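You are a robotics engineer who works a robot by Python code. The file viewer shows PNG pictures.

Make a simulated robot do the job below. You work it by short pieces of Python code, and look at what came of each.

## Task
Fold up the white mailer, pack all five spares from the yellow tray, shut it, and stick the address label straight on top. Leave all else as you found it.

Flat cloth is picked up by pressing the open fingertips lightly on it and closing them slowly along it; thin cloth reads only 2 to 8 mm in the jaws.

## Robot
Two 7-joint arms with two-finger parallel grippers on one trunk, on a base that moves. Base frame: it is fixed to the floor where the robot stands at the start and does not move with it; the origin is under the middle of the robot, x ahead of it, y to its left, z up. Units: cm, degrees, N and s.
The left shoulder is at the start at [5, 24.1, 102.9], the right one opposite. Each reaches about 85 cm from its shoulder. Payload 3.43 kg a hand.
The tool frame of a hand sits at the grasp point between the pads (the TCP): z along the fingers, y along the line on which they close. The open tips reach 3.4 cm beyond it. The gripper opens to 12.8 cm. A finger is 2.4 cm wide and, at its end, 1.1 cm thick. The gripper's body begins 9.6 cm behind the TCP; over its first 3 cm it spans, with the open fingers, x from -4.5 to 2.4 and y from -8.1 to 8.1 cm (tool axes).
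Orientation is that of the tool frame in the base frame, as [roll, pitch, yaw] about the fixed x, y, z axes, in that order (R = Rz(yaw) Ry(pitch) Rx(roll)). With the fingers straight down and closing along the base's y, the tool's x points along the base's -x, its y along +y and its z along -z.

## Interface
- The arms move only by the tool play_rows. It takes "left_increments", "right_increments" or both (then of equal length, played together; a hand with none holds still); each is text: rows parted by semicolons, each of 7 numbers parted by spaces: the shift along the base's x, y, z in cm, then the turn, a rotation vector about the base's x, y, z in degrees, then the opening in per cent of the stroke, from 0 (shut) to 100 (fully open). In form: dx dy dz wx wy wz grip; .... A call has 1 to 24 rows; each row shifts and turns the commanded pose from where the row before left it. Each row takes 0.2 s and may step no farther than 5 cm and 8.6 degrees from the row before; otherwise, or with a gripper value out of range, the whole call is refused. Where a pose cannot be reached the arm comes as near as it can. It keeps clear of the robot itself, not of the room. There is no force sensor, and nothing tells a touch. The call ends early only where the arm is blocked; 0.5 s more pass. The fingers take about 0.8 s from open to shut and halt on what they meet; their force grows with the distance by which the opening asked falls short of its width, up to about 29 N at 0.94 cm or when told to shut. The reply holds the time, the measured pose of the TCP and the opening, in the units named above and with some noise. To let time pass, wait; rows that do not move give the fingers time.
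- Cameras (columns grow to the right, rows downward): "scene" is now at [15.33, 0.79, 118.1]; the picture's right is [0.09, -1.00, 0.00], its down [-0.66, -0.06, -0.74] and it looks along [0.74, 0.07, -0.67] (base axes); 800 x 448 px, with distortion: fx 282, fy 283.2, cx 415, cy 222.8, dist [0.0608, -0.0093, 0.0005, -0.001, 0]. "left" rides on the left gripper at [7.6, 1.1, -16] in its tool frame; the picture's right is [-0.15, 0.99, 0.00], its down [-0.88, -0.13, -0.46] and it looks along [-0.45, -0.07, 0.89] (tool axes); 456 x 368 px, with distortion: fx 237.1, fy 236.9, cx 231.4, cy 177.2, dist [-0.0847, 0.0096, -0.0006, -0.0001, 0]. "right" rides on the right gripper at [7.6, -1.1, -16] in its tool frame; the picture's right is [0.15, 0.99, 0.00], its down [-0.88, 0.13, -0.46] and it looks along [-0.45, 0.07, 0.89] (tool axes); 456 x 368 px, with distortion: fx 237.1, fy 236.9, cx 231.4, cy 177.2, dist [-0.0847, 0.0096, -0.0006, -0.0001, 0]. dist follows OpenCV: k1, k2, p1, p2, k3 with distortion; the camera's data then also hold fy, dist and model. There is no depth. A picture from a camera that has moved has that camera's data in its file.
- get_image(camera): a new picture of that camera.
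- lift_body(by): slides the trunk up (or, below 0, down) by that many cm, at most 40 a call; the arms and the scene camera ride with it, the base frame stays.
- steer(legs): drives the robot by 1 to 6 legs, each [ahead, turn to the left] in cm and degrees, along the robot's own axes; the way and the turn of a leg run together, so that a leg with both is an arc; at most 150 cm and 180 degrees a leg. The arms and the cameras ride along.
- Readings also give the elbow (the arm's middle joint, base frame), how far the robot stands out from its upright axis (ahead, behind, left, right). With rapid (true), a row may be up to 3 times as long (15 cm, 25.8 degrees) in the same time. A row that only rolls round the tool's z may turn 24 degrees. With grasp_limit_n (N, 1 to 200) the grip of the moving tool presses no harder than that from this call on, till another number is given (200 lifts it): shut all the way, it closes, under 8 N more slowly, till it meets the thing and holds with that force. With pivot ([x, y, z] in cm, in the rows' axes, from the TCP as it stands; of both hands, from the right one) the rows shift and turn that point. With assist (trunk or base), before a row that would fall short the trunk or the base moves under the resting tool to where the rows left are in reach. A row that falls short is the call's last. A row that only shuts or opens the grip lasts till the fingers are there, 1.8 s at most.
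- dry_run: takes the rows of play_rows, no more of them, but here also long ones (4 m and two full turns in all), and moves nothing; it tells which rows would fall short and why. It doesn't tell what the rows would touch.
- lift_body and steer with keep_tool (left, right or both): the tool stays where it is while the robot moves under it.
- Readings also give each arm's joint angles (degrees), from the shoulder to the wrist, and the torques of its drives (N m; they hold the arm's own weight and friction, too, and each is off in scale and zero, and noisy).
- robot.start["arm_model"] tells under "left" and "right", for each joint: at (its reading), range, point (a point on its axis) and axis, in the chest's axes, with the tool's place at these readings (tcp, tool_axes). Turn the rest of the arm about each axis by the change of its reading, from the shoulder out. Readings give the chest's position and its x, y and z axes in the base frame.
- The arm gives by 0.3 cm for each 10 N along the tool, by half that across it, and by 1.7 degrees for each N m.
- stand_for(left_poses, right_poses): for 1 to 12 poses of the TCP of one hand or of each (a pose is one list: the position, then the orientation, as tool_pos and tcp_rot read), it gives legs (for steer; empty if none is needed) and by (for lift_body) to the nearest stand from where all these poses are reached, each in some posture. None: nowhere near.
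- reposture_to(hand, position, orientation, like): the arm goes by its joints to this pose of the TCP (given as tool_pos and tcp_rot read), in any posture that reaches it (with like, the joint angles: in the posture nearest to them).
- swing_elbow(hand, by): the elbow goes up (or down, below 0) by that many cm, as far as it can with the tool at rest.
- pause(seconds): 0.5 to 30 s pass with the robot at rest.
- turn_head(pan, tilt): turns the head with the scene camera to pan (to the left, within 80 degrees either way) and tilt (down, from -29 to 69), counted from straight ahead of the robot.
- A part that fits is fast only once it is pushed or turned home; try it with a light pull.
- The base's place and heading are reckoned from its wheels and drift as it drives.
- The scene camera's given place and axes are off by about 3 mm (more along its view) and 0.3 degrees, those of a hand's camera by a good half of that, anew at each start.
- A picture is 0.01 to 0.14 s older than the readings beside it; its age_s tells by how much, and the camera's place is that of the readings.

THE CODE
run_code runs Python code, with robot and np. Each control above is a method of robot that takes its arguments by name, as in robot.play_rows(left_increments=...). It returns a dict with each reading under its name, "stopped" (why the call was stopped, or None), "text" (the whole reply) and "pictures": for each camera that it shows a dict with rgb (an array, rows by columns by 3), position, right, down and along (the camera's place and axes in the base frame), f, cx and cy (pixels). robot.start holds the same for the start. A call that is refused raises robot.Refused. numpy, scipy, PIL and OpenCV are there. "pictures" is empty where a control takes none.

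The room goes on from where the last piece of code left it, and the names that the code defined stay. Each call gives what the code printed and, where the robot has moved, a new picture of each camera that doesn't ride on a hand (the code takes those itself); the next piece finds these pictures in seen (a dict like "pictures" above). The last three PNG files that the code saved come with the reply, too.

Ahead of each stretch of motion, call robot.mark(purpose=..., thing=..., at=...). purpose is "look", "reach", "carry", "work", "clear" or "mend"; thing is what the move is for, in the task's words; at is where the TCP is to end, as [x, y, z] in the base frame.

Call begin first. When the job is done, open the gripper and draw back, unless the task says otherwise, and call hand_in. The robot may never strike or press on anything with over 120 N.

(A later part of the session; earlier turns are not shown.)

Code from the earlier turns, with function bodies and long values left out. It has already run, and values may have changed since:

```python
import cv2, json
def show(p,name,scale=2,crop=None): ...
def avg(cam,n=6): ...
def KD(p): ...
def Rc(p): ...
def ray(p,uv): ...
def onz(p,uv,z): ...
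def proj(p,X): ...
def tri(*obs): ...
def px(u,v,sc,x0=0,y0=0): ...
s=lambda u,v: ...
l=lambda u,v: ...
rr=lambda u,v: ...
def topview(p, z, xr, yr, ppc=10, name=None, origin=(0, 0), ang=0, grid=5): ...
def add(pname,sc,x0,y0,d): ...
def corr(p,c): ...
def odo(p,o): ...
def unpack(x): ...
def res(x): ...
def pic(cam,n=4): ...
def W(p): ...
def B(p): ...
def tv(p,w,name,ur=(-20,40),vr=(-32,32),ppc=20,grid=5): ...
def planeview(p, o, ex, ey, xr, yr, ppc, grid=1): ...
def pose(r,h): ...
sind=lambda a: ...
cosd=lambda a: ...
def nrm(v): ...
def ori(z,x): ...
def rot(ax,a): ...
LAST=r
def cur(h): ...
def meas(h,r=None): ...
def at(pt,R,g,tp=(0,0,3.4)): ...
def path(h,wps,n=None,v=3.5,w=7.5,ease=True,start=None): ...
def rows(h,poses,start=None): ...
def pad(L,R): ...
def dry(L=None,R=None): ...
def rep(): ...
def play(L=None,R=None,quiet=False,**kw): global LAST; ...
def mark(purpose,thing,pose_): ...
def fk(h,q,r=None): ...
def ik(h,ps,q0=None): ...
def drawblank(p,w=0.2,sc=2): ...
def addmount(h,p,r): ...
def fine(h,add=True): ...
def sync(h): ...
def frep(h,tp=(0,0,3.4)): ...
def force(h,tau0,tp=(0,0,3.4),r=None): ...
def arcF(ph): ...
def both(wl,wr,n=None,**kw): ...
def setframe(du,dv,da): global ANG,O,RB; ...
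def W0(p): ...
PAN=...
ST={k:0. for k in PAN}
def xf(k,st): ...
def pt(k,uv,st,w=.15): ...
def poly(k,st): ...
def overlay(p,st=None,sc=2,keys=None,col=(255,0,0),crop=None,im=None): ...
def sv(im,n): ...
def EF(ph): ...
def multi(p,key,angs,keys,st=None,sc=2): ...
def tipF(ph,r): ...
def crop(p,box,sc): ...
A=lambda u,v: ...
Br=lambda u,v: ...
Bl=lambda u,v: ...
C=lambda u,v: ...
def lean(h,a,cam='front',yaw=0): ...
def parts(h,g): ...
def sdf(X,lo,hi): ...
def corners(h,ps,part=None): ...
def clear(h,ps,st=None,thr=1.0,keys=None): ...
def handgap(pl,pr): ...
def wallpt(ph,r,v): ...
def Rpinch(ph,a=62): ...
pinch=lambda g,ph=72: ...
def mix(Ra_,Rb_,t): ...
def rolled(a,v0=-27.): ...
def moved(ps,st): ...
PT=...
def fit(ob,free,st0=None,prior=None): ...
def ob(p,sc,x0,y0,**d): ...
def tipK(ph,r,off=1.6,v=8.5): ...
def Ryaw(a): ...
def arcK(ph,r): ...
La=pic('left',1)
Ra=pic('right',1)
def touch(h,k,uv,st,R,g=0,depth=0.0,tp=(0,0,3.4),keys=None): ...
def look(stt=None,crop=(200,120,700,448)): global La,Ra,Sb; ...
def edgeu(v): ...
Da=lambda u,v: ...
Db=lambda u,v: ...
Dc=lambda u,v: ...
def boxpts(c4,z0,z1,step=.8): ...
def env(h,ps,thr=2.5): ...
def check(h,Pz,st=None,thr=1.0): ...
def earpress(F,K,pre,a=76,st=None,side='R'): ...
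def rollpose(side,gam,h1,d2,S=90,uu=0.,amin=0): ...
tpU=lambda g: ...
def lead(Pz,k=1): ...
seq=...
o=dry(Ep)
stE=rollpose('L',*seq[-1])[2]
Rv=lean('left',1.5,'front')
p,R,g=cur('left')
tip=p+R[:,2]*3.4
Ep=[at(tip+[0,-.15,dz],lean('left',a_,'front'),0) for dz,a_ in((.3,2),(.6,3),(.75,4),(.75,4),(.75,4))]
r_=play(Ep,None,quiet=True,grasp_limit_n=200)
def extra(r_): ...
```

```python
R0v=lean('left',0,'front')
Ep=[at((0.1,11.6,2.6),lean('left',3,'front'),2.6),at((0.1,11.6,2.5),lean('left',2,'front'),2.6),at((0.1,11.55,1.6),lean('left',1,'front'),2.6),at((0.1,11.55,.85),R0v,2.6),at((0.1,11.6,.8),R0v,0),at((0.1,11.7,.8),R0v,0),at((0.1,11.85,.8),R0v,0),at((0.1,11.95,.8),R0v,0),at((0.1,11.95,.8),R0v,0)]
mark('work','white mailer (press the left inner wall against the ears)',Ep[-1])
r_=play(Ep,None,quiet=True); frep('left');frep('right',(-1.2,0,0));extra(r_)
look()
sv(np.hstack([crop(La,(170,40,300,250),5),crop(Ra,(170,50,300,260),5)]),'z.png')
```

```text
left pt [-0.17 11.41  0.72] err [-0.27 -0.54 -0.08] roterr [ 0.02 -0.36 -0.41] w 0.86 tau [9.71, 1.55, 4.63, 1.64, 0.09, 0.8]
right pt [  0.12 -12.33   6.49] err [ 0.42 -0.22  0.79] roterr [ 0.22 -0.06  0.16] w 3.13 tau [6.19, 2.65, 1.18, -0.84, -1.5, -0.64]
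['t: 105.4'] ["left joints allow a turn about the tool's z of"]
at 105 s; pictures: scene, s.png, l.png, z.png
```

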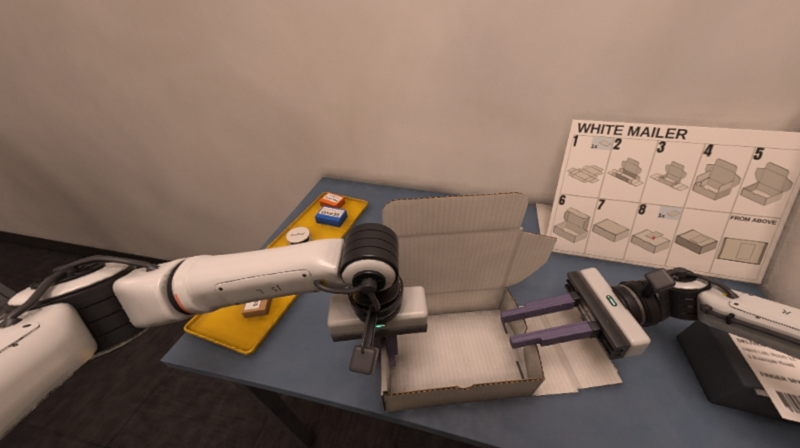

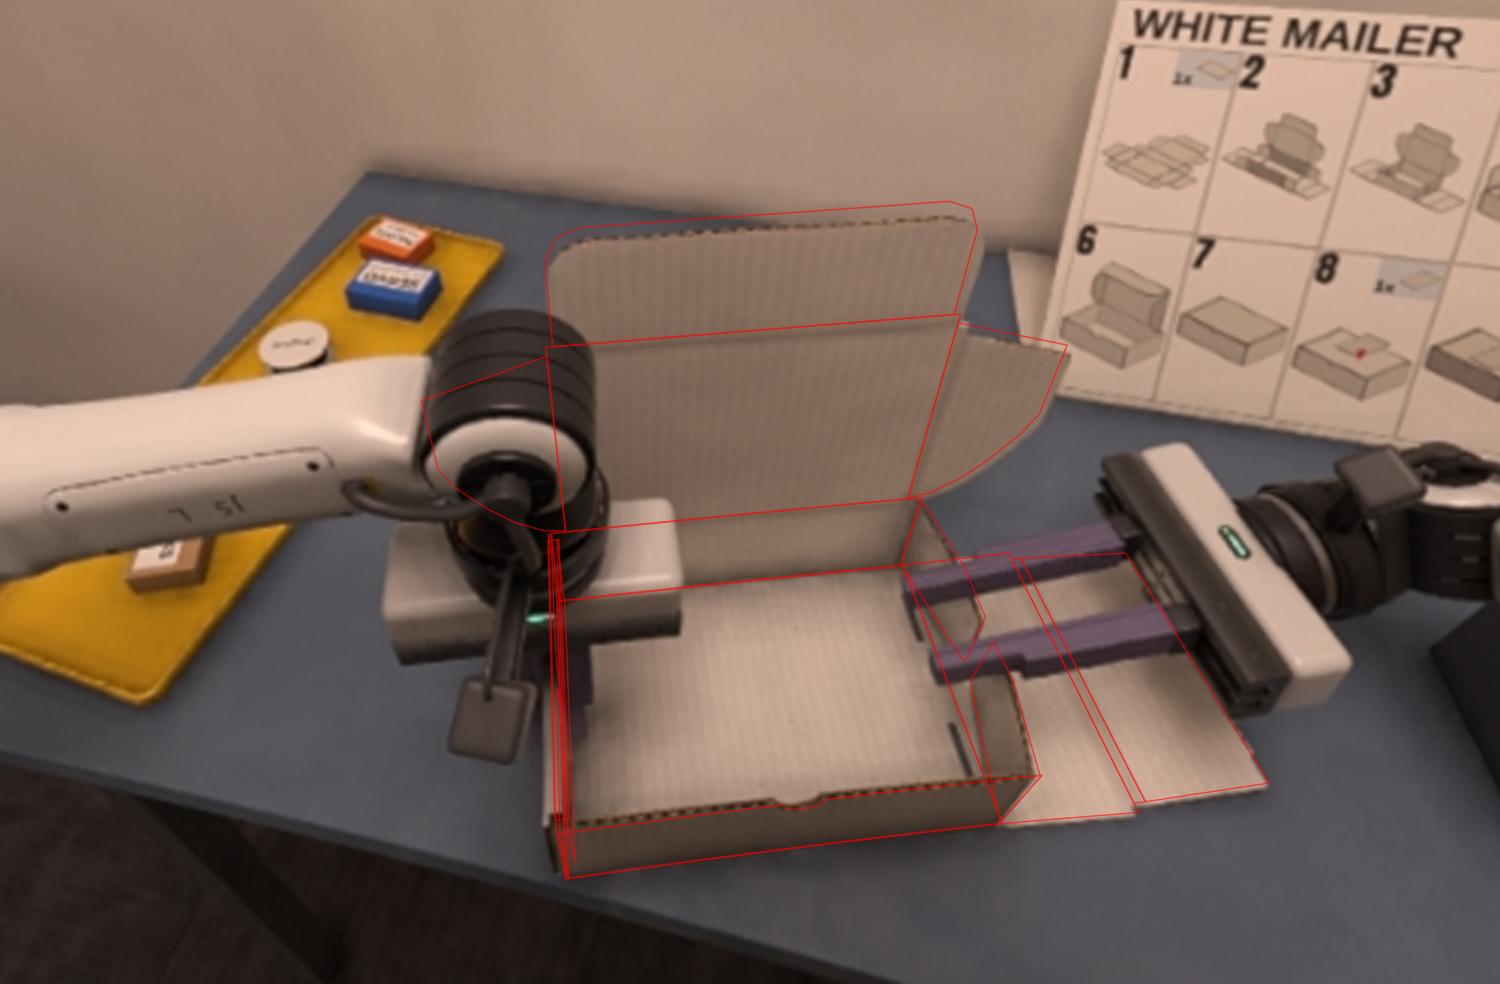

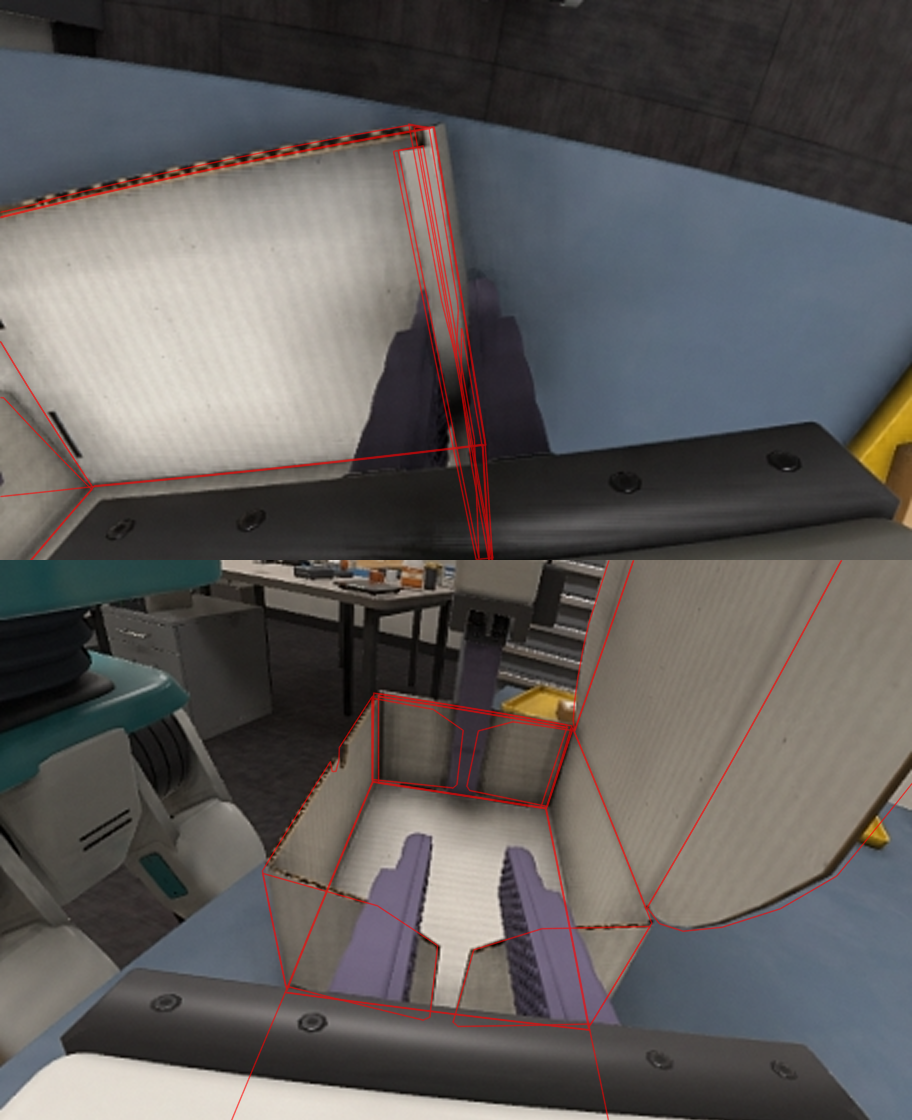

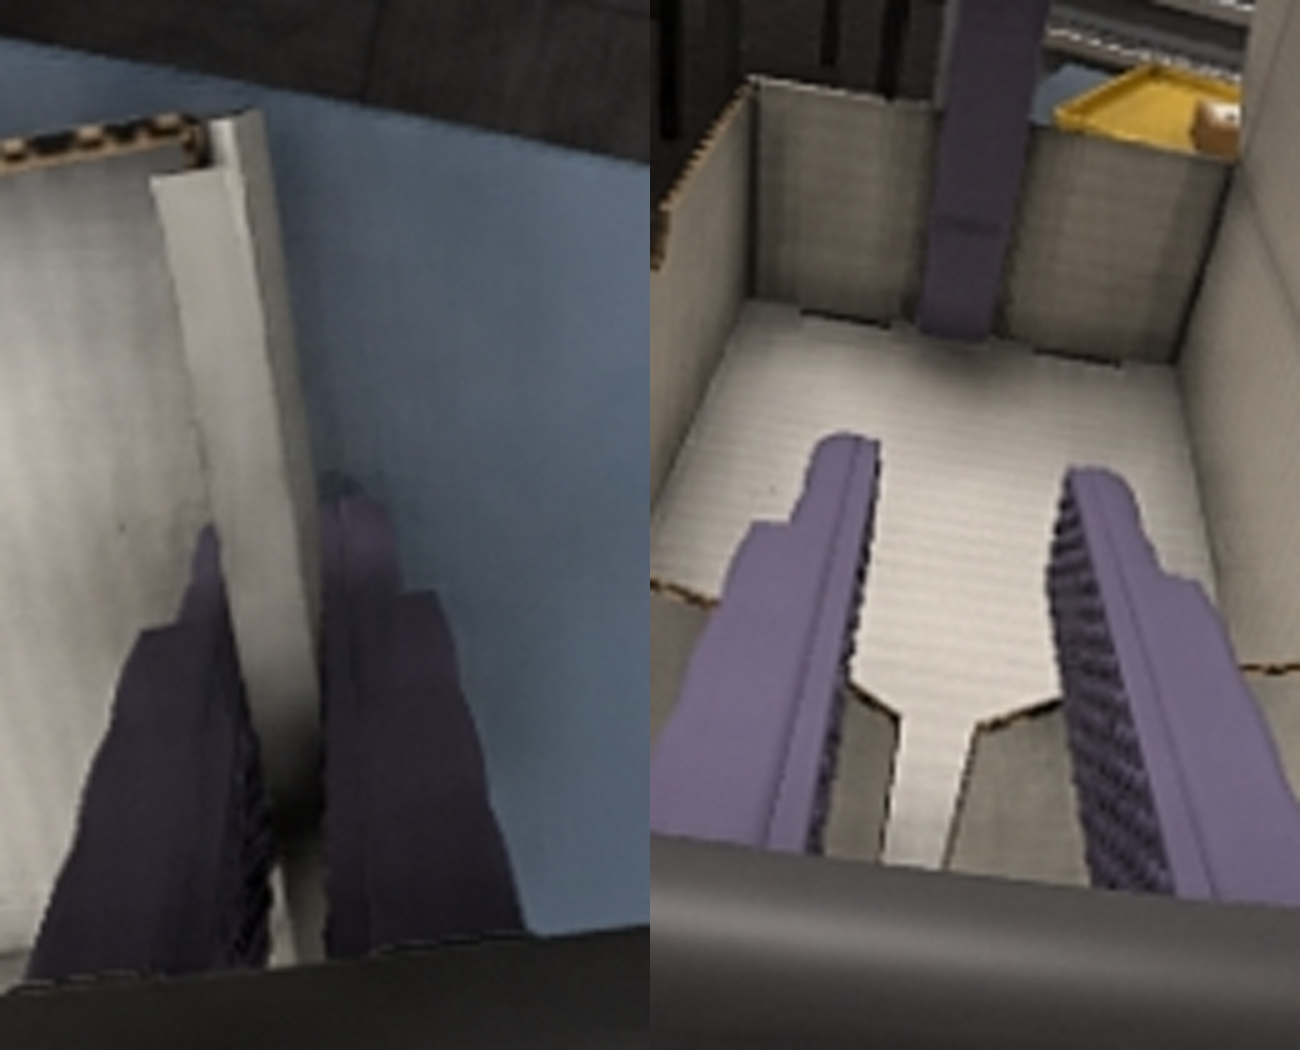

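```python
Ep=[at((0.1,11.7,.8),R0v,0)]*3
mark('work','white mailer (let the left tabs drop into their slots)',Ep[-1])
Rprev=Ra;Lprev=La
r_=play(Ep,None,quiet=True,grasp_limit_n=5); frep('left');extra(r_); print(r_['text'])
La=pic('left',2);Ra=pic('right',2)
sv(np.vstack([np.hstack([crop(q,(180,55,300,135),6) for q in(Rprev,Ra)]),np.hstack([crop(q,(160,50,280,130),6) for q in(Lprev,La)])]),'z.png')
```

```text
left pt [ 0.02 11.47  0.61] err [-0.08 -0.23 -0.19] roterr [ 0.11 -0.19 -0.58] w 0.93 tau [11.9, -2.09, 6.25, 1.74, -0.42, -0.44]
['t: 106.3'] ["left joints allow a turn about the tool's z of"]
t: 106.3
left_tool_pos: [41.28, 25.92, 82.07]
left_tcp_rot: [180.0, 0.2, -142.0]
left_width: 0.93
left_joint angles: [60.8, 27.1, -76.4, 113.7, -114.1, 99.6, -87.4]
left_joint torques: [11.9, -2.09, 6.25, 1.74, -0.42, -0.44, 0.18]
left_elbow: [22.4, 48.87, 101.3]
right_tool_pos: [56.13, 7.58, 85.69]
right_tcp_rot: [177.3, -76.1, 131.4]
right_width: 3.12
right_joint angles: [63.5, 55.3, -95.5, 79.8, -15.8, 69.2, -117.0]
right_joint torques: [6.02, 2.62, 1.39, -0.46, -1.35, -0.65, -0.03]
right_elbow: [53.83, -30.38, 106.27]
left joints allow a turn about the tool's z of: [90.0, -270.0]
trunk travel left (down, up): [-32.1, 8.0]
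robot x, y, heading: [12.2, 3.12, 26.8]
stands out: [51.0, 28.0, 42.7, 54.5]
chest position: [12.08, 2.86, 114.93]
chest axes: [[0.8928, 0.4505, 0.0009], [-0.4505, 0.8928, -0.0004], [-0.001, -0.0001, 1.0]]
head pan, tilt: [5.4, 41.9]
at 106 s; pictures: scene, z.png
```

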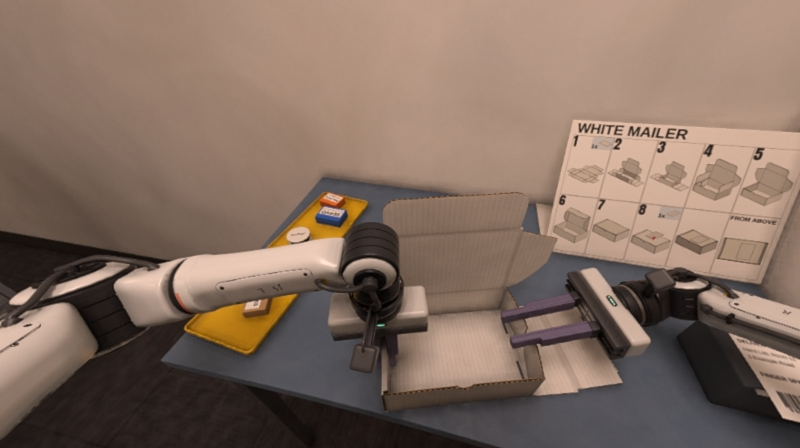

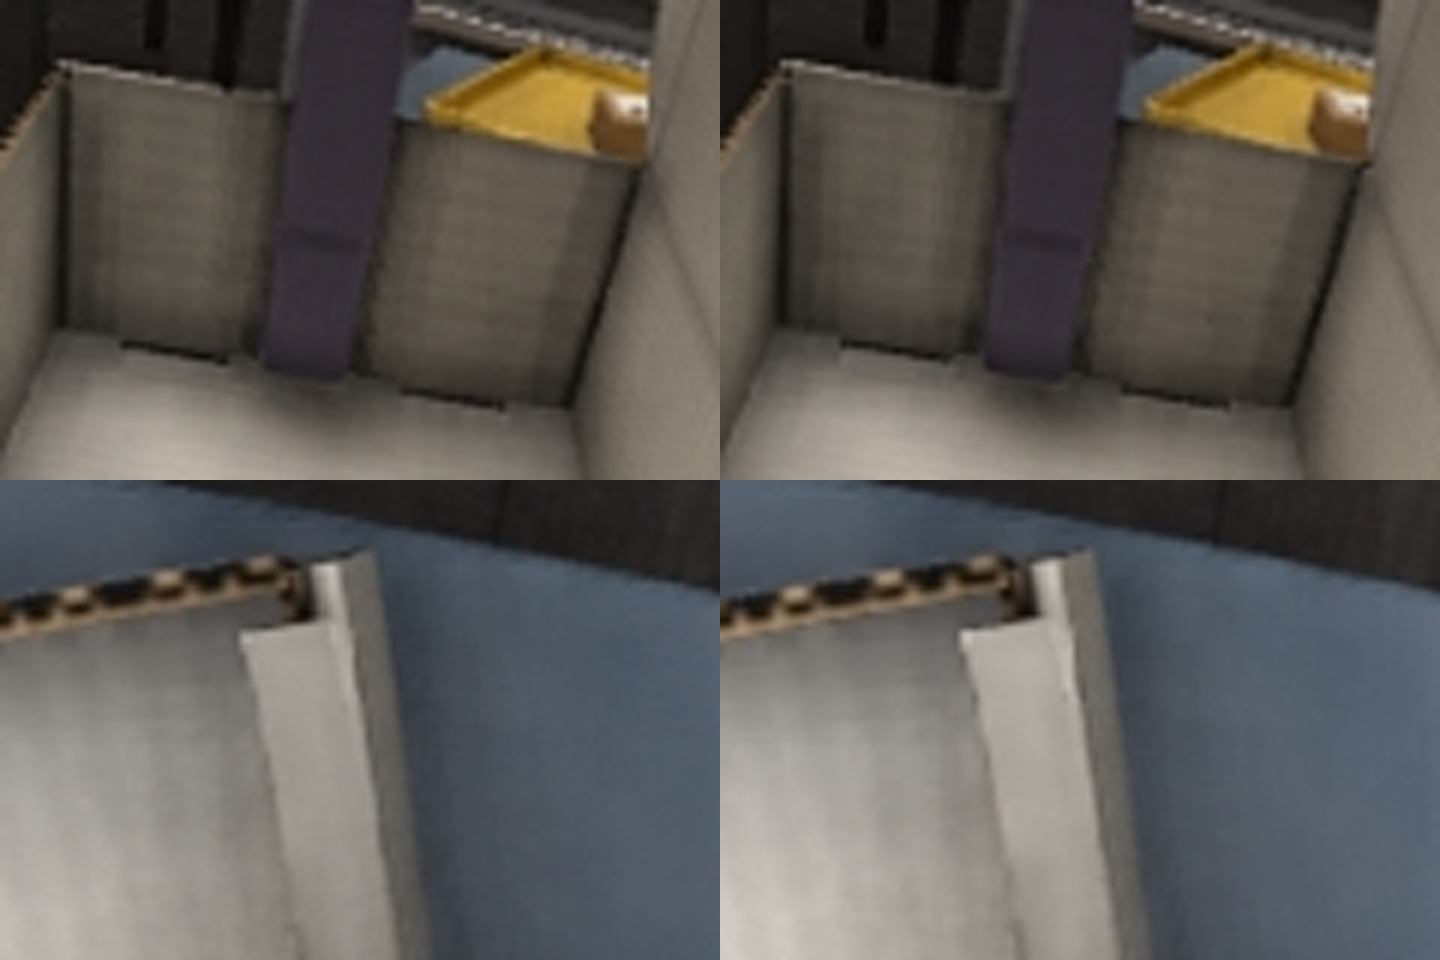

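```python
import inspect
print(PAN)
print(PT)
Sb=pic('scene',3);La=pic('left',2);Ra=pic('right',2)
sv(cv2.resize(Sb['rgb'],None,fx=2,fy=2,interpolation=cv2.INTER_CUBIC),'s.png')
sv(cv2.resize(La['rgb'],None,fx=2,fy=2,interpolation=cv2.INTER_CUBIC),'l.png')
sv(cv2.resize(Ra['rgb'],None,fx=2,fy=2,interpolation=cv2.INTER_CUBIC),'r.png')
```

```text
{'base': (None, None, None, [(-7.65, -11.7), (-7.65, 11.7), (7.65, 11.7), (7.65, -11.7)]), 'F': ('base', (-7.65, 0), (0, 1), [(-7.65, -11.55), (-14.9, -11.55), (-14.9, -1.05), (-14.2, -0.8), (-13.85, 0), (-14.2, 0.8), (-14.9, 1.05), (-14.9, 11.55), (-7.65, 11.55)]), 'K': ('base', (7.65, 0), (0, -1), [(7.65, -11.55), (15, -11.55), (15, 11.55), (7.65, 11.55)]), 'lid': ('K', (15, 0), (0, -1), [(15, -10.65), (29.8, -10.65), (29.8, 10.65), (15, 10.65)]), 'T': ('lid', (29.8, 0), (0, -1), [(29.8, -10.3), (35, -10.25), (36.2, -9.7), (36.7, -8.5), (36.7, 8.5), (36.2, 9.7), (35, 10.25), (29.8, 10.3)]), 'eFL': ('F', (0, 11.55), (1, 0), [(-7.95, 11.55), (-8.05, 18.5), (-8.4, 18.8), (-13.1, 18.8), (-14.45, 16.3), (-14.75, 11.55)]), 'eKL': ('K', (0, 11.55), (1, 0), [(7.95, 11.55), (8.05, 18.5), (8.4, 18.8), (13.25, 18.8), (14.5, 16.3), (14.8, 11.55)]), 'SL': ('base', (0, 11.7), (1, 0), [(-7.65, 11.7), (-7.8, 19.15), (7.8, 19.15), (7.65, 11.7)]), 'PL': ('SL', (0, 19.17), (1, 0), [(-7.35, 19.15), (-7.35, 19.8), (7.35, 19.8), (7.35, 19.15)]), 'IL': ('PL', (0, 19.72), (1, 0), [(-7.35, 19.8), (-7.05, 26.95), (7.05, 26.95), (7.35, 19.8)]), 'DL': ('lid', (0, 10.65), (1, 0), [(15.1, 10.65), (15.4, 12), (16.4, 13.5), (18, 15), (20, 16.4), (21.7, 17.15), (27, 17.15), (29.2, 10.65)]), 'eFR': ('F', (0, -11.55), (-1, 0), [(-7.95, -11.55), (-8.05, -18.5), (-8.4, -18.8), (-13.1, -18.8), (-14.45, -16.3), (-14.75, -11.55)]), 'eKR': ('K', (0, -11.55), (-1, 0),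 [(7.95, -11.55), (8.05, -18.5), (8.4, -18.8), (13.25, -18.8), (14.5, -16.3), (14.8, -11.55)]), 'SR': ('base', (0, -11.7), (-1, 0), [(-7.65, -11.7), (-7.8, -19.15), (7.8, -19.15), (7.65, -11.7)]), 'PR': ('SR', (0, -19.17), (-1, 0), [(-7.35, -19.15), (-7.35, -19.8), (7.35, -19.8), (7.35, -19.15)]), 'IR': ('PR', (0, -19.72), (-1, 0), [(-7.35, -19.8), (-7.05, -26.95), (7.05, -26.95), (7.35, -19.8)]), 'DR': ('lid', (0, -10.65), (-1, 0), [(15.1, -10.65), (15.4, -12), (16.4, -13.5), (18, -15), (20, -16.4), (21.7, -17.15), (27, -17.15), (29.2, -10.65)])}
{'sLB': ('base', (4.04, 11.19)), 'sLF': ('base', (-4.04, 11.19)), 'sRB': ('base', (4.04, -11.19)), 'sRF': ('base', (-4.04, -11.19)), 'iLF': ('IL', (-7.05, 26.95)), 'iLB': ('IL', (7.05, 26.95)), 'iRF': ('IR', (-7.05, -26.95)), 'iRB': ('IR', (7.05, -26.95)), 'cBL': ('base', (7.85, 11.6)), 'cBR': ('base', (7.85, -11.6)), 'cFL': ('base', (-7.8, 11.6)), 'cFR': ('base', (-7.8, -11.6)), 'shL': ('lid', (29.8, 10.65)), 'shR': ('lid', (29.8, -10.65)), 'nL': ('lid', (15.05, 10.65)), 'nR': ('lid', (15.05, -10.65)), 'dLf': ('DL', (27, 17.15)), 'dRf': ('DR', (27, -17.15)), 'dLb': ('DL', (21.7, 17.15)), 'dRb': ('DR', (21.7, -17.15)), 'eKL': ('eKL', (13.25, 18.8)), 'eKR': ('eKR', (13.25, -18.8)), 'eFL': ('eFL', (-13.1, 18.8)), 'eFR': ('eFR', (-13.1, -18.8)), 'notch': ('F', (-13.85, 0)), 'kL': ('K', (15, 11.55)), 'kR': ('K', (15, -11.55)), 'fL': ('F', (-14.9, 11.55)), 'fR': ('F', (-14.9, -11.55))}
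at 106 s; pictures: s.png, l.png, r.png
```

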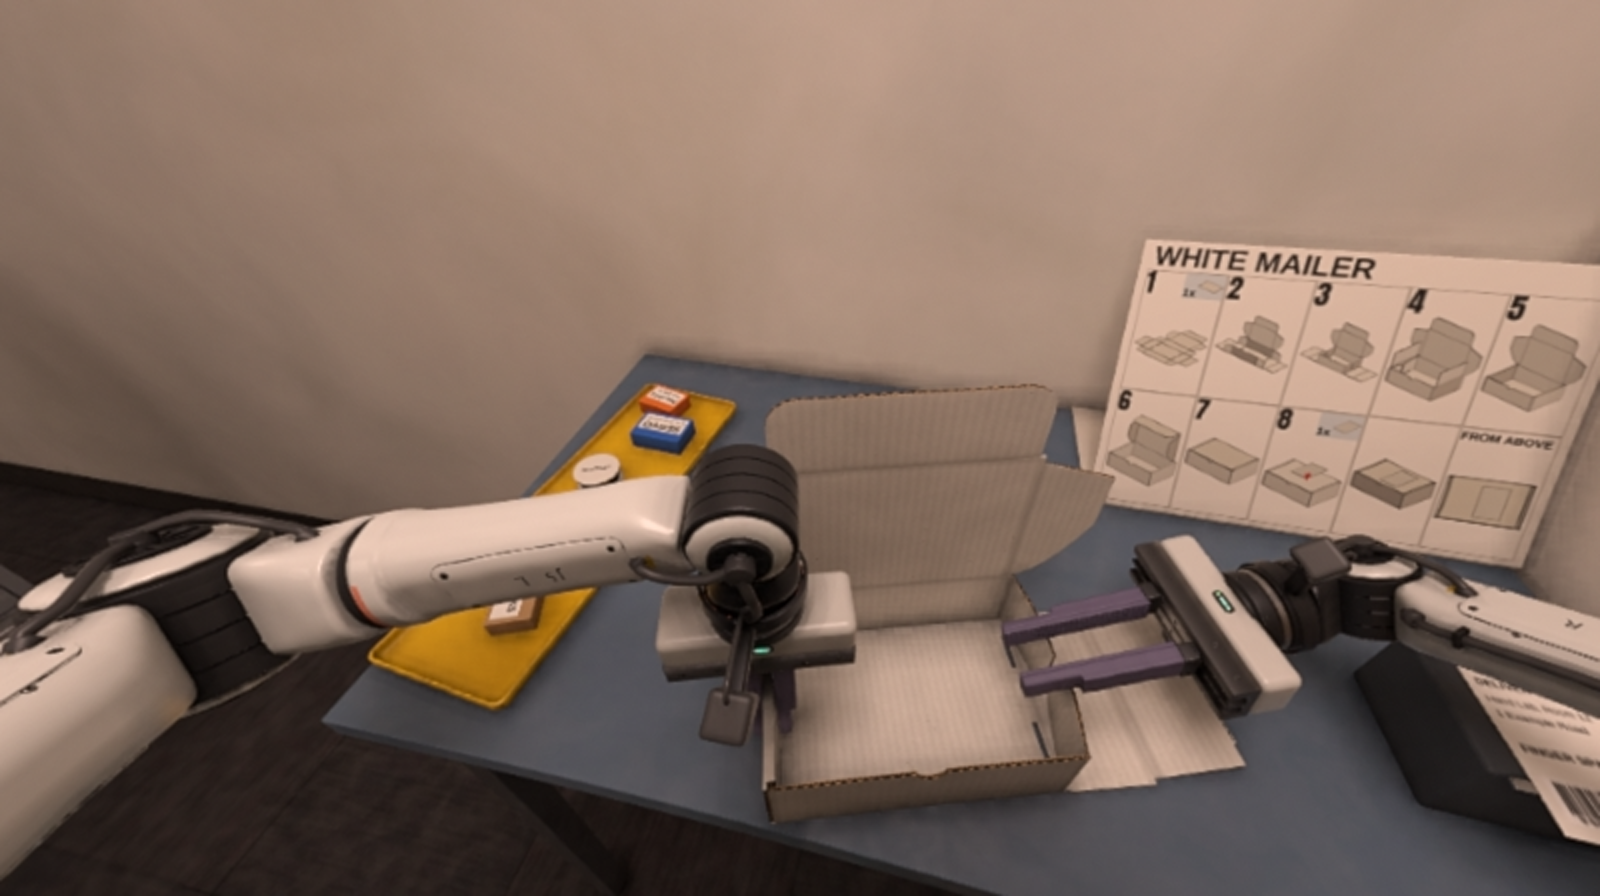

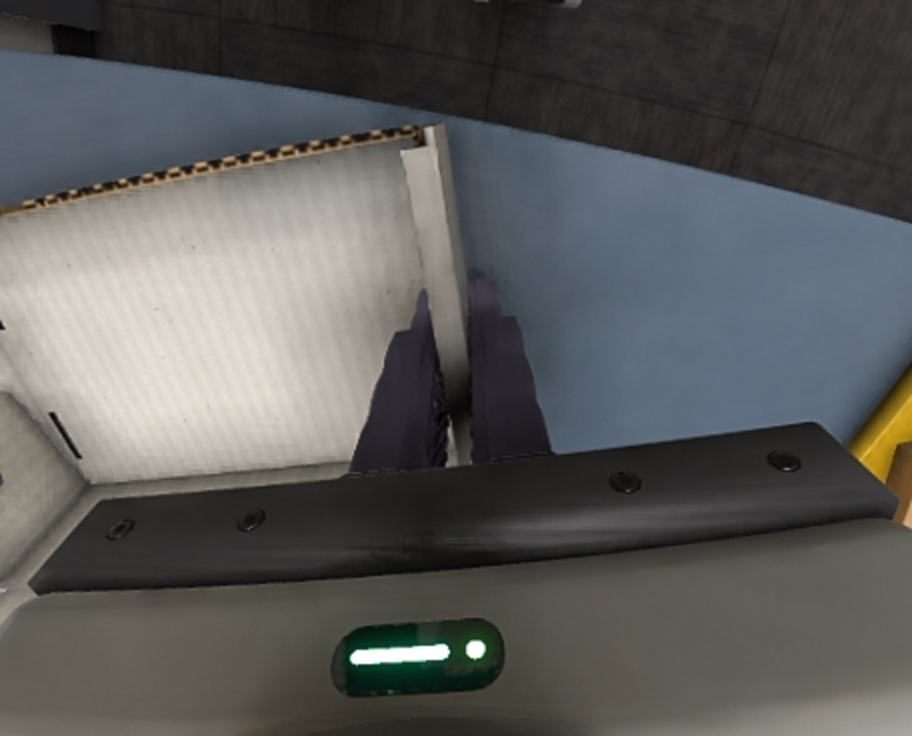

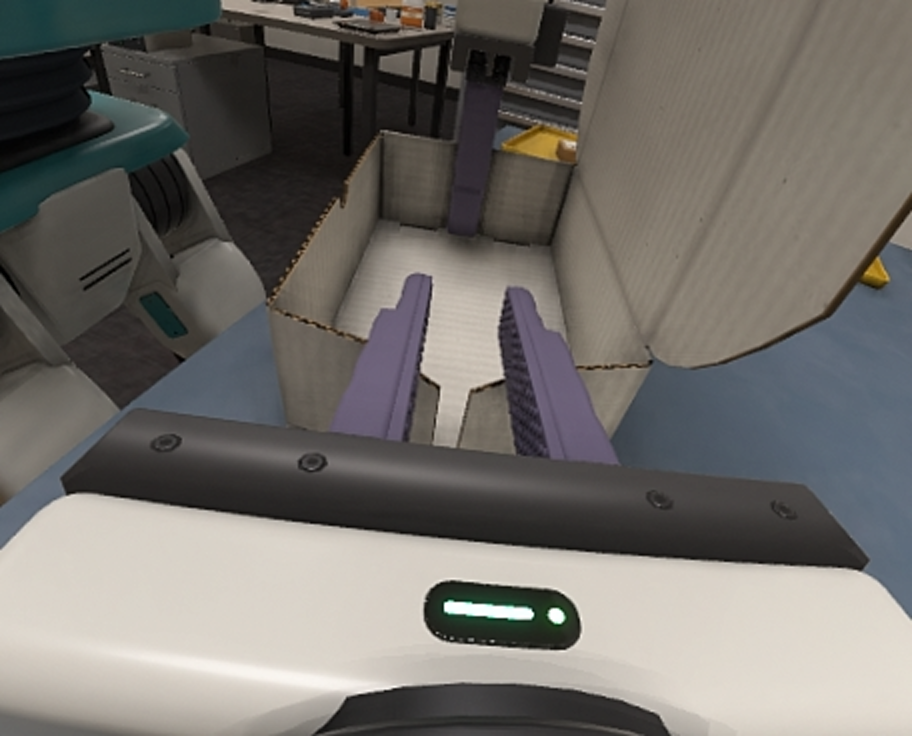

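```python
Ra=pic('right',10);La=pic('left',8)
im=crop(Ra,(175,55,300,135),10)
im=np.clip((im.astype(float)-30)*1.6,0,255).astype(np.uint8)
sv(im,'r.png')
sv(crop(La,(170,50,290,240),5),'l.png')
```

```text
at 106 s; pictures: r.png, l.png
```

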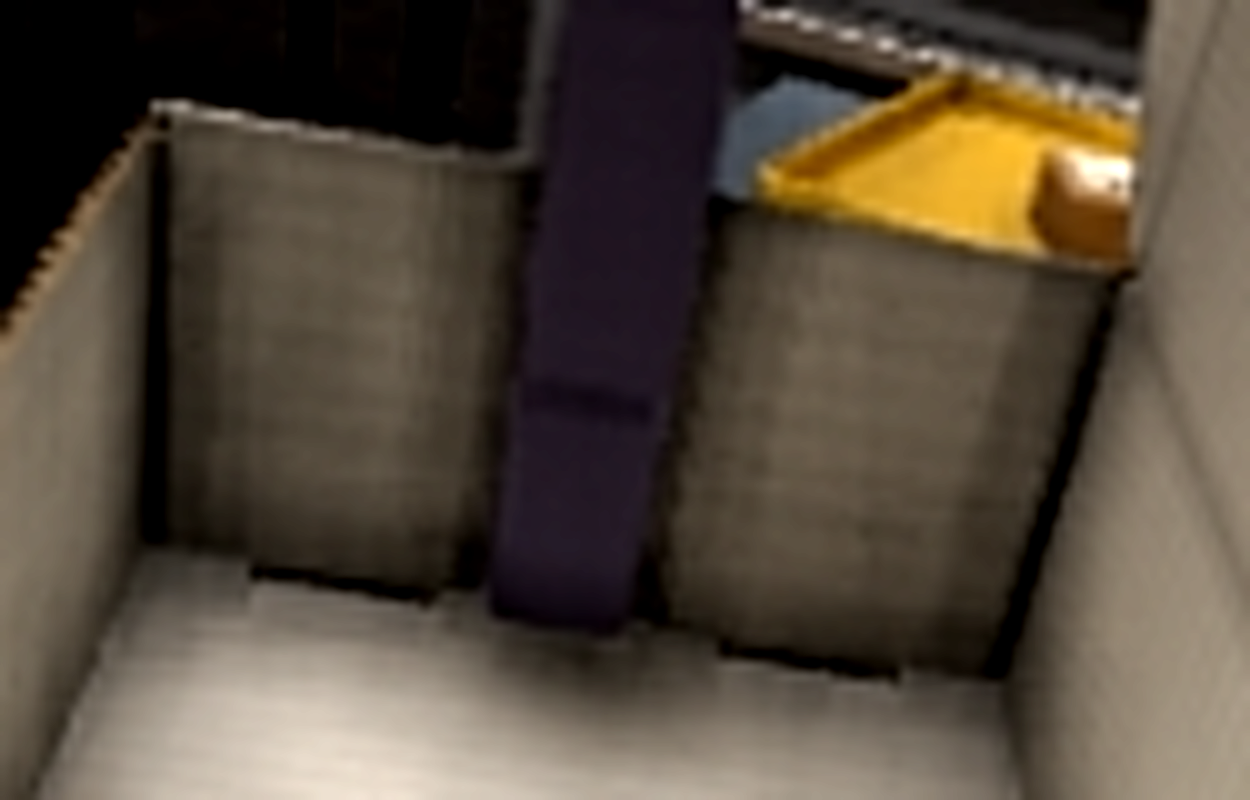

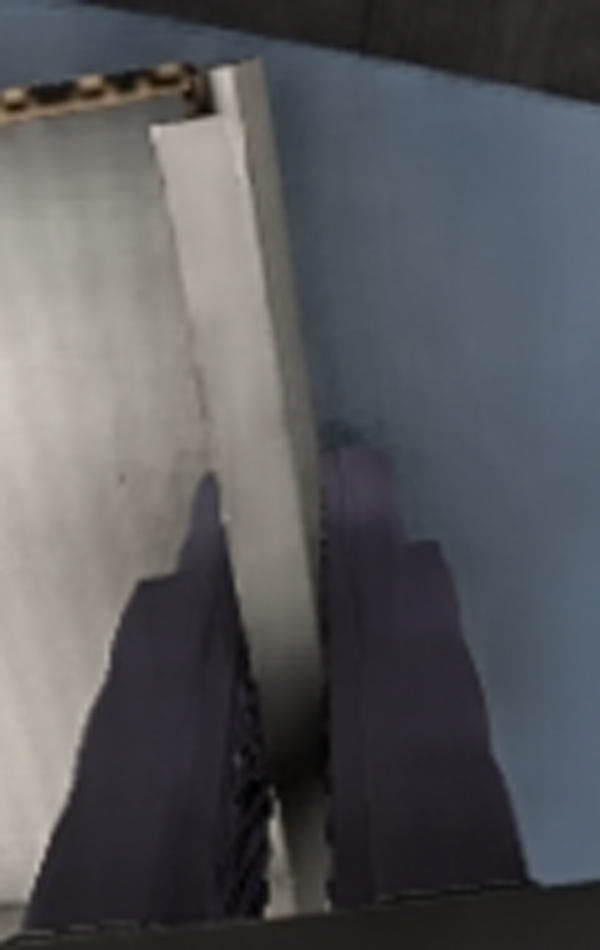

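```python
p,R,g=cur('left')
mark('clear','left inner wall of the mailer',(p,R,g))
r=play(L=[(p,R,2.6)],grasp_limit_n=200)
extra(r)
Ra2=pic('right',10);La2=pic('left',8)
im=crop(Ra2,(175,55,300,135),10)
im=np.clip((im.astype(float)-30)*1.6,0,255).astype(np.uint8)
sv(im,'r.png')
sv(crop(La2,(170,50,290,240),5),'l.png')
```

```text
left tcp [ 0.07 11.37  4.13] err [-0.03 -0.33 -0.07] rot err [ 0.1  -0.2  -0.12] w 2.6 q [60.8, 27.0, -76.3, 113.6, -114.2, 99.7, -87.0] tau [11.23, -0.46, 5.79, 1.93, -0.1, 0.05, 0.2]
right tcp [  0.21 -12.08   7.69] err [ 0.51 -0.26  0.83] rot err [ 0.11 -0.12  0.36] w 3.12 q [63.5, 55.3, -95.5, 79.8, -15.8, 69.2, -117.0] tau [6.04, 2.72, 1.25, -0.88, -1.33, -0.63, 0.02]
['t: 106.9'] ["left joints allow a turn about the tool's z of"]
at 107 s; pictures: scene, r.png, l.png
```

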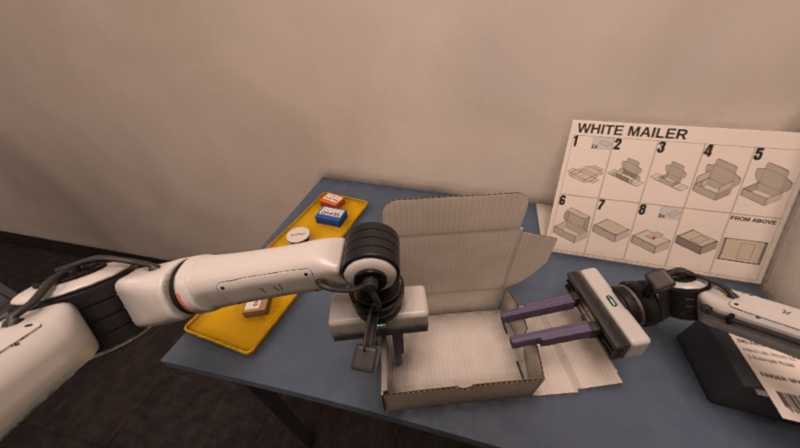

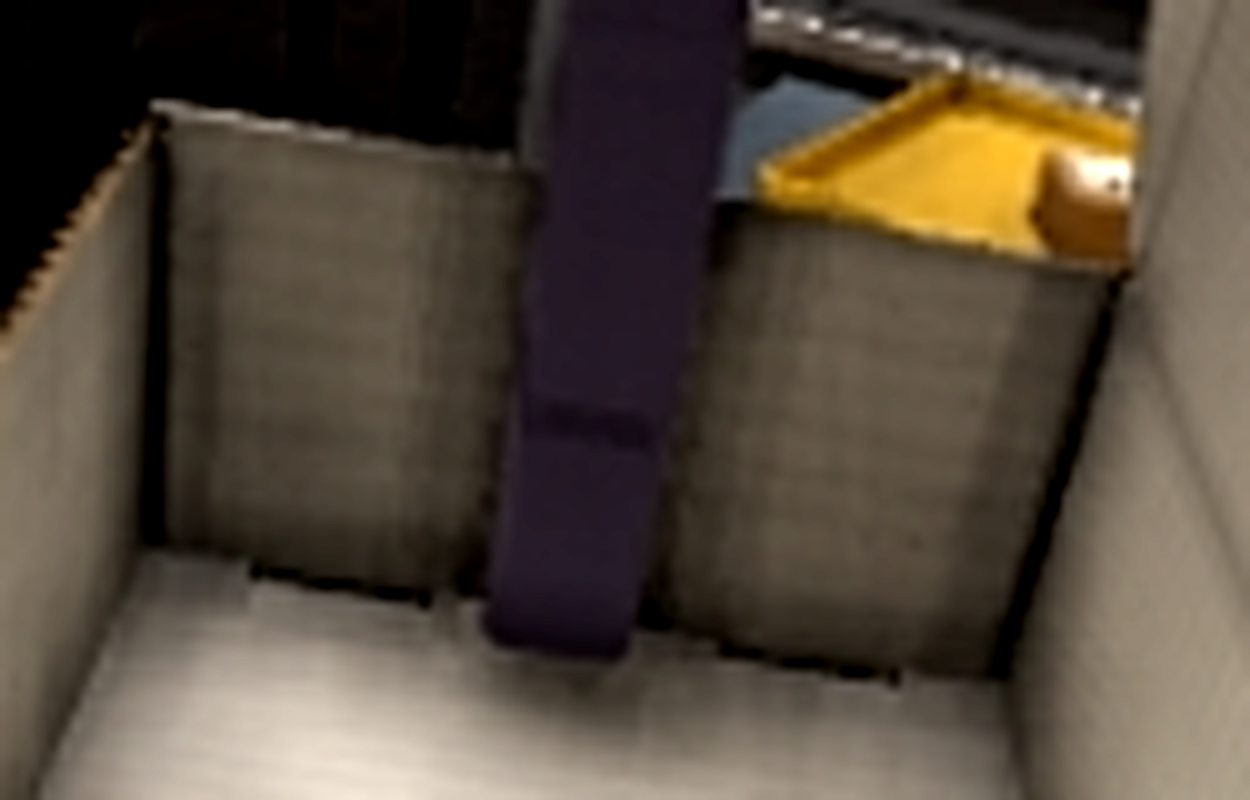

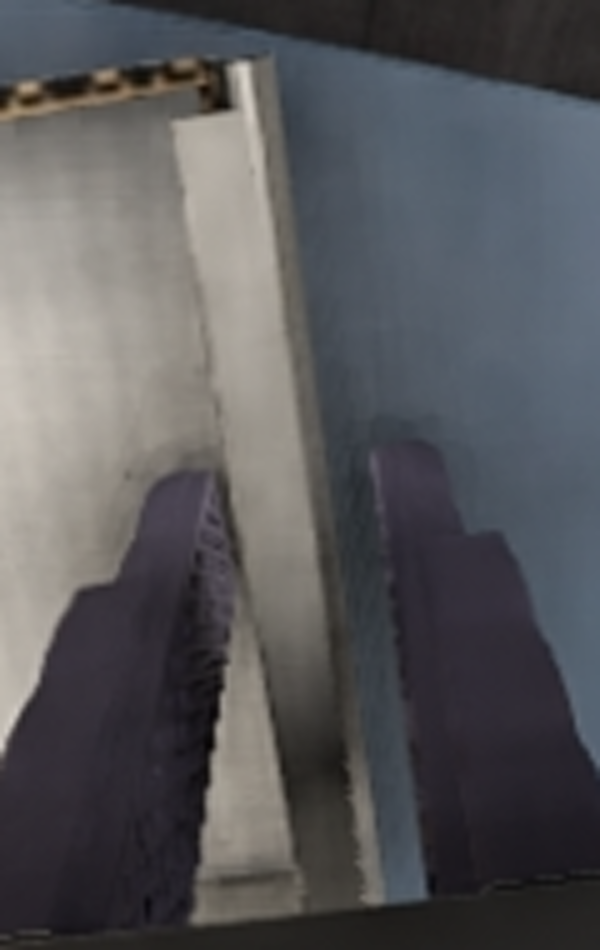

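```python
print(cur('left'),cur('right'))
DU=4.0
def sh(ps,d): return (ps[0]+np.array(d,float),ps[1],ps[2])
def uptip(psi,r,a,g,u=0.):
    """right hand, cam front: inner corner of the upper fingertip on an arc about the right hinge"""
    R=lean('right',a,'front'); P2=np.array([u,-11.7-r*cosd(psi),r*sind(psi)])
    up=np.array([0,cosd(a),sind(a)])
    return at(P2-up*g/2,R,g)
seq=[(35,4.5,5.4),(46,4.5,5.5),(58,4.4,5.5),(70,4.3,5.5),(82,4.15,5.5),(94,3.95,5.5),(106,3.7,5.5),(118,3.4,5.5),(130,3.1,5.5),(142,2.8,5.5),(153,2.5,5.6)]
RO=[rollpose('R',*s) for s in seq]
for s,(ps,a,st) in zip(seq,RO): print(s,round(a,1),ps[0].round(2),round(ps[2],2))
p0,R0_,g0=cur('right')
w1=(p0+[0,-1.5,3.6],R0_,g0)
w3=at((DU,-30,4.5),lean('right',66,'front'),0.)
w2=(np.array([2,-26,10.]),mix(w1,w3,.55)[1],1.)
PA=path('right',[w1,w2,w3])
sc=[sh(uptip(*x),(DU,0,0)) for x in[(17,12.8,66,0),(35,12.5,66,0),(55,12.3,66,3),(75,12.3,66,7),(92,12.6,66,8.5)]]
test=[PA[i] for i in range(1,len(PA),3)]+[w3]+sc+[sh(r_[0],(DU,0,0)) for r_ in RO[::2]]+[at((DU,-11.45,.8),lean('right',0,'front'),2.)]
print(len(PA),len(test))
o=dry(None,test)
for ps in test: print(ps[0].round(1),env('right',ps,4))
print(robot.start['arm_model']['right'])
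```

```text
(array([ 0.1, 11.7,  4.2]), array([[-1., -0.,  0.],
       [ 0.,  1.,  0.],
       [ 0.,  0., -1.]]), 2.6) (array([ -0.3 , -11.82,   6.86]), array([[-0.01,  1.  ,  0.  ],
       [ 0.24, -0.  ,  0.97],
       [ 0.97,  0.01, -0.24]]), 3.3)
(35, 4.5, 5.4) 67.6 [  0.   -13.33   9.91] 8.64
(46, 4.5, 5.5) 60.3 [  0.   -12.68  10.  ] 8.51
(58, 4.4, 5.5) 52.8 [  0.   -12.04   9.86] 8.26
(70, 4.3, 5.5) 45.3 [  0.   -11.46   9.62] 7.91
(82, 4.15, 5.5) 38.0 [  0.   -10.96   9.26] 7.51
(94, 3.95, 5.5) 31.1 [  0.   -10.57   8.8 ] 7.04
(106, 3.7, 5.5) 24.7 [  0.   -10.3    8.26] 6.49
(118, 3.4, 5.5) 18.9 [  0.   -10.17   7.68] 5.83
(130, 3.1, 5.5) 13.3 [  0.   -10.15   7.11] 5.06
(142, 2.8, 5.5) 8.2 [  0.   -10.24   6.58] 4.18
(153, 2.5, 5.6) 2.9 [  0.   -10.34   6.1 ] 3.33
Traceback (most recent call last):
  File "code70", line 16, in <module>
    w2=(np.array([2,-26,10.]),mix(w1,w3,.55)[1],1.)
                              ~~~^^^^^^^^^^^
  File "code34", line 2, in mix
    def mix(Ra_,Rb_,t): return Slerp([0,1],Rot.from_matrix([Ra_,Rb_]))(t).as_matrix()
                                           ~~~~~~~~~~~~~~~^^^^^^^^^^^
ValueError: setting an array element with a sequence. The requested array has an inhomogeneous shape after 2 dimensions. The detected shape was (2, 3) + inhomogeneous part.
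at 107 s; pictures: none, as the robot has not moved
```

```python
w2=(np.array([2,-26,10.]),mix(w1[1],w3[1],.55),1.)
PA=path('right',[w1,w2,w3])
sc=[sh(uptip(*x),(DU,0,0)) for x in[(17,12.8,66,0),(35,12.5,66,0),(55,12.3,66,3),(75,12.3,66,7),(92,12.6,66,8.5)]]
test=[PA[i] for i in range(1,len(PA),3)]+[w3]+sc+[sh(r_[0],(DU,0,0)) for r_ in RO[::2]]+[at((DU,-11.45,.8),lean('right',0,'front'),2.)]
print(len(PA),len(test))
o=dry(None,test)
for ps in test: print(ps[0].round(1),env('right',ps,4))
print([ (j['range']) for j in robot.start['arm_model']['right']['joints']] if 'joints' in robot.start['arm_model']['right'] else robot.start['arm_model']['right'])
```

```text
15 18
right hand would fall short: row 5, 6, 7, 8, 9, 10 (row 5: joint 6, 7 at its end (1 is at the shoulder); short by 4.7 cm and 21.0 degrees; another posture of the arm reaches the last pose; with assist the robot looks for a place from which the rows are in reach)
[ -0.3 -13.8  10.5] {}
[  0.5 -19.2  10.4] {}
[  1.7 -24.9  10.1] {'disp': 1.1, 'label': 3.4}
[  2.8 -29.1   9. ] {'disp': 0.4, 'label': 2.2}
[  3.8 -32.6   6.4] {'disp': 2.4, 'label': 3.1}
[  4.  -33.1   5.9] {'disp': 2.2, 'label': 2.1}
[  4.  -27.    5.1] {'disp': 1.5, 'label': 1.4}
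[  4.  -25.    8.6] {'disp': 2.1}
[  4.  -22.5  10.1] {'disp': 4.0}
[  4.  -19.4  10.1] {}
[  4.  -16.1  10.1] {}
[  4.  -13.3   9.9] {}
[  4.  -12.    9.9] {}
[  4.  -11.    9.3] {}
[  4.  -10.3   8.3] {}
[  4.  -10.2   7.1] {}
[  4.  -10.3   6.1] {}
[  4.  -11.4   4.2] {}
{'at': [110.5, 34.92, -73.42, 96.3, -68.18, 115.16, -111.11], 'range': [[-66.0, 170.0], [-23.0, 147.0], [-147.0, 147.0], [2.0, 144.0], [-164.0, 164.0], [-115.0, 115.0], [-172.0, 172.0]], 'point': [[5.0, -17.68, 0.0], [5.0, -24.12, 0.0], [12.14, -29.44, 2.67], [29.64, -40.29, 9.82], [34.39, -33.15, 14.57], [41.07, -15.94, 23.25], [41.07, -15.94, 17.75]], 'axis': [[0.0, -1.0, 0.0], [0.3502, 0.0, -0.9367], [0.768, -0.5725, 0.2872], [-0.4887, -0.2339, 0.8405], [0.3272, 0.8439, 0.4251], [-0.9325, 0.3612, 0.0005], [-0.0005, 0.0001, -1.0]], 'slides': [False, False, False, False, False, False, False], 'tcp': [41.06, -15.93, -0.35], 'tool_axes': [[-1.0, 0.0011, 0.0005], [0.0011, 1.0, 0.0001], [-0.0005, 0.0001, -1.0]]}
at 107 s; pictures: scene
```

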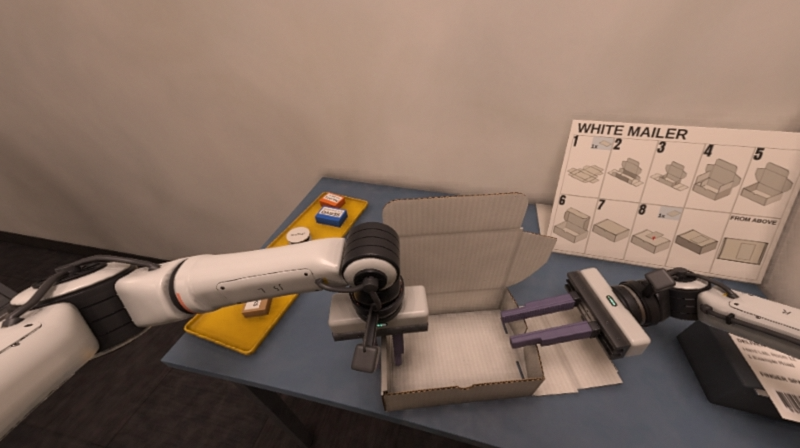

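```python
print(LAST['text'])
def fr(du,dv,da): return dict(R0=rot((0,0,1),da),t0=np.array([du,dv,0.]))
def plan(du,dv,da,a0=60):
    F_=fr(du,dv,da)
    w3=moved(at((0,-28.6,7.),lean('right',a0,'front'),0.),F_)
    w2=((w1[0]+w3[0])/2+[0,0,1],mix(w1[1],w3[1],.5),1.)
    sc=[moved(uptip(*x),F_) for x in[(30,13.5,a0,0),(45,12.5,a0+2,0),(60,12.3,a0+4,3),(75,12.3,66,7),(92,12.6,66,8.5)]]
    return [w1,w2,w3]+sc+[moved(r_[0],F_) for r_ in RO[::2]]+[moved(at((0,-11.45,.8),lean('right',0,'front'),2.),F_)]
for c_ in[(4,0,0),(4,4,-12),(3,5,-12),(5,6,-12),(3,5,-19),(1,4,-12)]:
    for a0 in(55,62):
        T_=plan(*c_,a0); print(c_,a0,end=' '); o=dry(None,T_)
        print('   ',[env('right',ps,3) for ps in T_ if env('right',ps,3)], 'corner margin',[round(float(x[0]-edgeu(x[1])),1) for x in [rot((0,0,1),c_[2])@np.array([-7.9,s*11.9,0])+[c_[0],c_[1],0] for s in(1,-1)]])
```

```text
t: 106.9
left_tool_pos: [41.39, 25.82, 82.13]
left_tcp_rot: [179.9, 0.2, -141.5]
left_width: 2.6
left_joint angles: [60.8, 27.0, -76.3, 113.6, -114.2, 99.7, -87.0]
left_joint torques: [11.23, -0.46, 5.79, 1.93, -0.1, 0.05, 0.2]
left_elbow: [23.01, 48.93, 101.55]
right_tool_pos: [56.13, 7.58, 85.69]
right_tcp_rot: [177.5, -76.1, 131.4]
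right_width: 3.12
right_joint angles: [63.5, 55.3, -95.5, 79.8, -15.8, 69.2, -117.0]
right_joint torques: [6.04, 2.72, 1.25, -0.88, -1.33, -0.63, 0.02]
right_elbow: [53.83, -30.38, 106.27]
left joints allow a turn about the tool's z of: [90.0, -270.0]
trunk travel left (down, up): [-32.1, 8.0]
robot x, y, heading: [12.21, 3.12, 26.8]
stands out: [51.0, 28.0, 42.6, 54.5]
chest position: [12.1, 2.85, 114.93]
chest axes: [[0.8928, 0.4504, 0.0008], [-0.4504, 0.8928, -0.0002], [-0.0008, -0.0002, 1.0]]
head pan, tilt: [5.4, 41.9]
(4, 0, 0) 55 right hand would fall short: row 3, 4, 5, 6, 7 (row 3: joint 7 at its end (1 is at the shoulder); short by 3.5 cm and 17.0 degrees; another posture of the arm reaches the last pose; with assist the robot looks for a place from which the rows are in reach)
    [] corner margin [3.3, 11.4]
(4, 0, 0) 62 right hand would fall short: row 3, 4, 5, 6, 7 (row 3: joint 6, 7 at its end (1 is at the shoulder); short by 4.1 cm and 19.0 degrees; another posture of the arm reaches the last pose; with assist the robot looks for a place from which the rows are in reach)
    [{'disp': 2.8}, {'disp': 2.2}] corner margin [3.3, 11.4]
(4, 4, -12) 55 every row is in reach
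    [{'disp': 2.1}] corner margin [4.0, 7.1]
(4, 4, -12) 62 every row is in reach
    [{'disp': 0.4, 'label': 1.3}, {'disp': 2.6}] corner margin [4.0, 7.1]
(3, 5, -12) 55 every row is in reach
    [{'disp': 2.4}] corner margin [2.7, 5.8]
(3, 5, -12) 62 every row is in reach
    [{'disp': 0.7, 'label': 1.6}, {'disp': 2.9}] corner margin [2.7, 5.8]
(5, 6, -12) 55 every row is in reach
    [] corner margin [4.4, 7.4]
(5, 6, -12) 62 every row is in reach
    [{'disp': 1.4, 'label': 2.4}] corner margin [4.4, 7.4]
(3, 5, -19) 55 every row is in reach
    [{'disp': 2.4}] corner margin [4.2, 4.2]
(3, 5, -19) 62 every row is in reach
    [{'disp': 0.6, 'label': 1.6}, {'disp': 2.9}] corner margin [4.2, 4.2]
(1, 4, -12) 55 every row is in reach
    [{'disp': 1.6, 'label': 2.7}] corner margin [1.0, 4.1]
(1, 4, -12) 62 every row is in reach
    [{'disp': -0.1, 'label': 0.9}, {'disp': 2.1}] corner margin [1.0, 4.1]
at 107 s; pictures: scene
```

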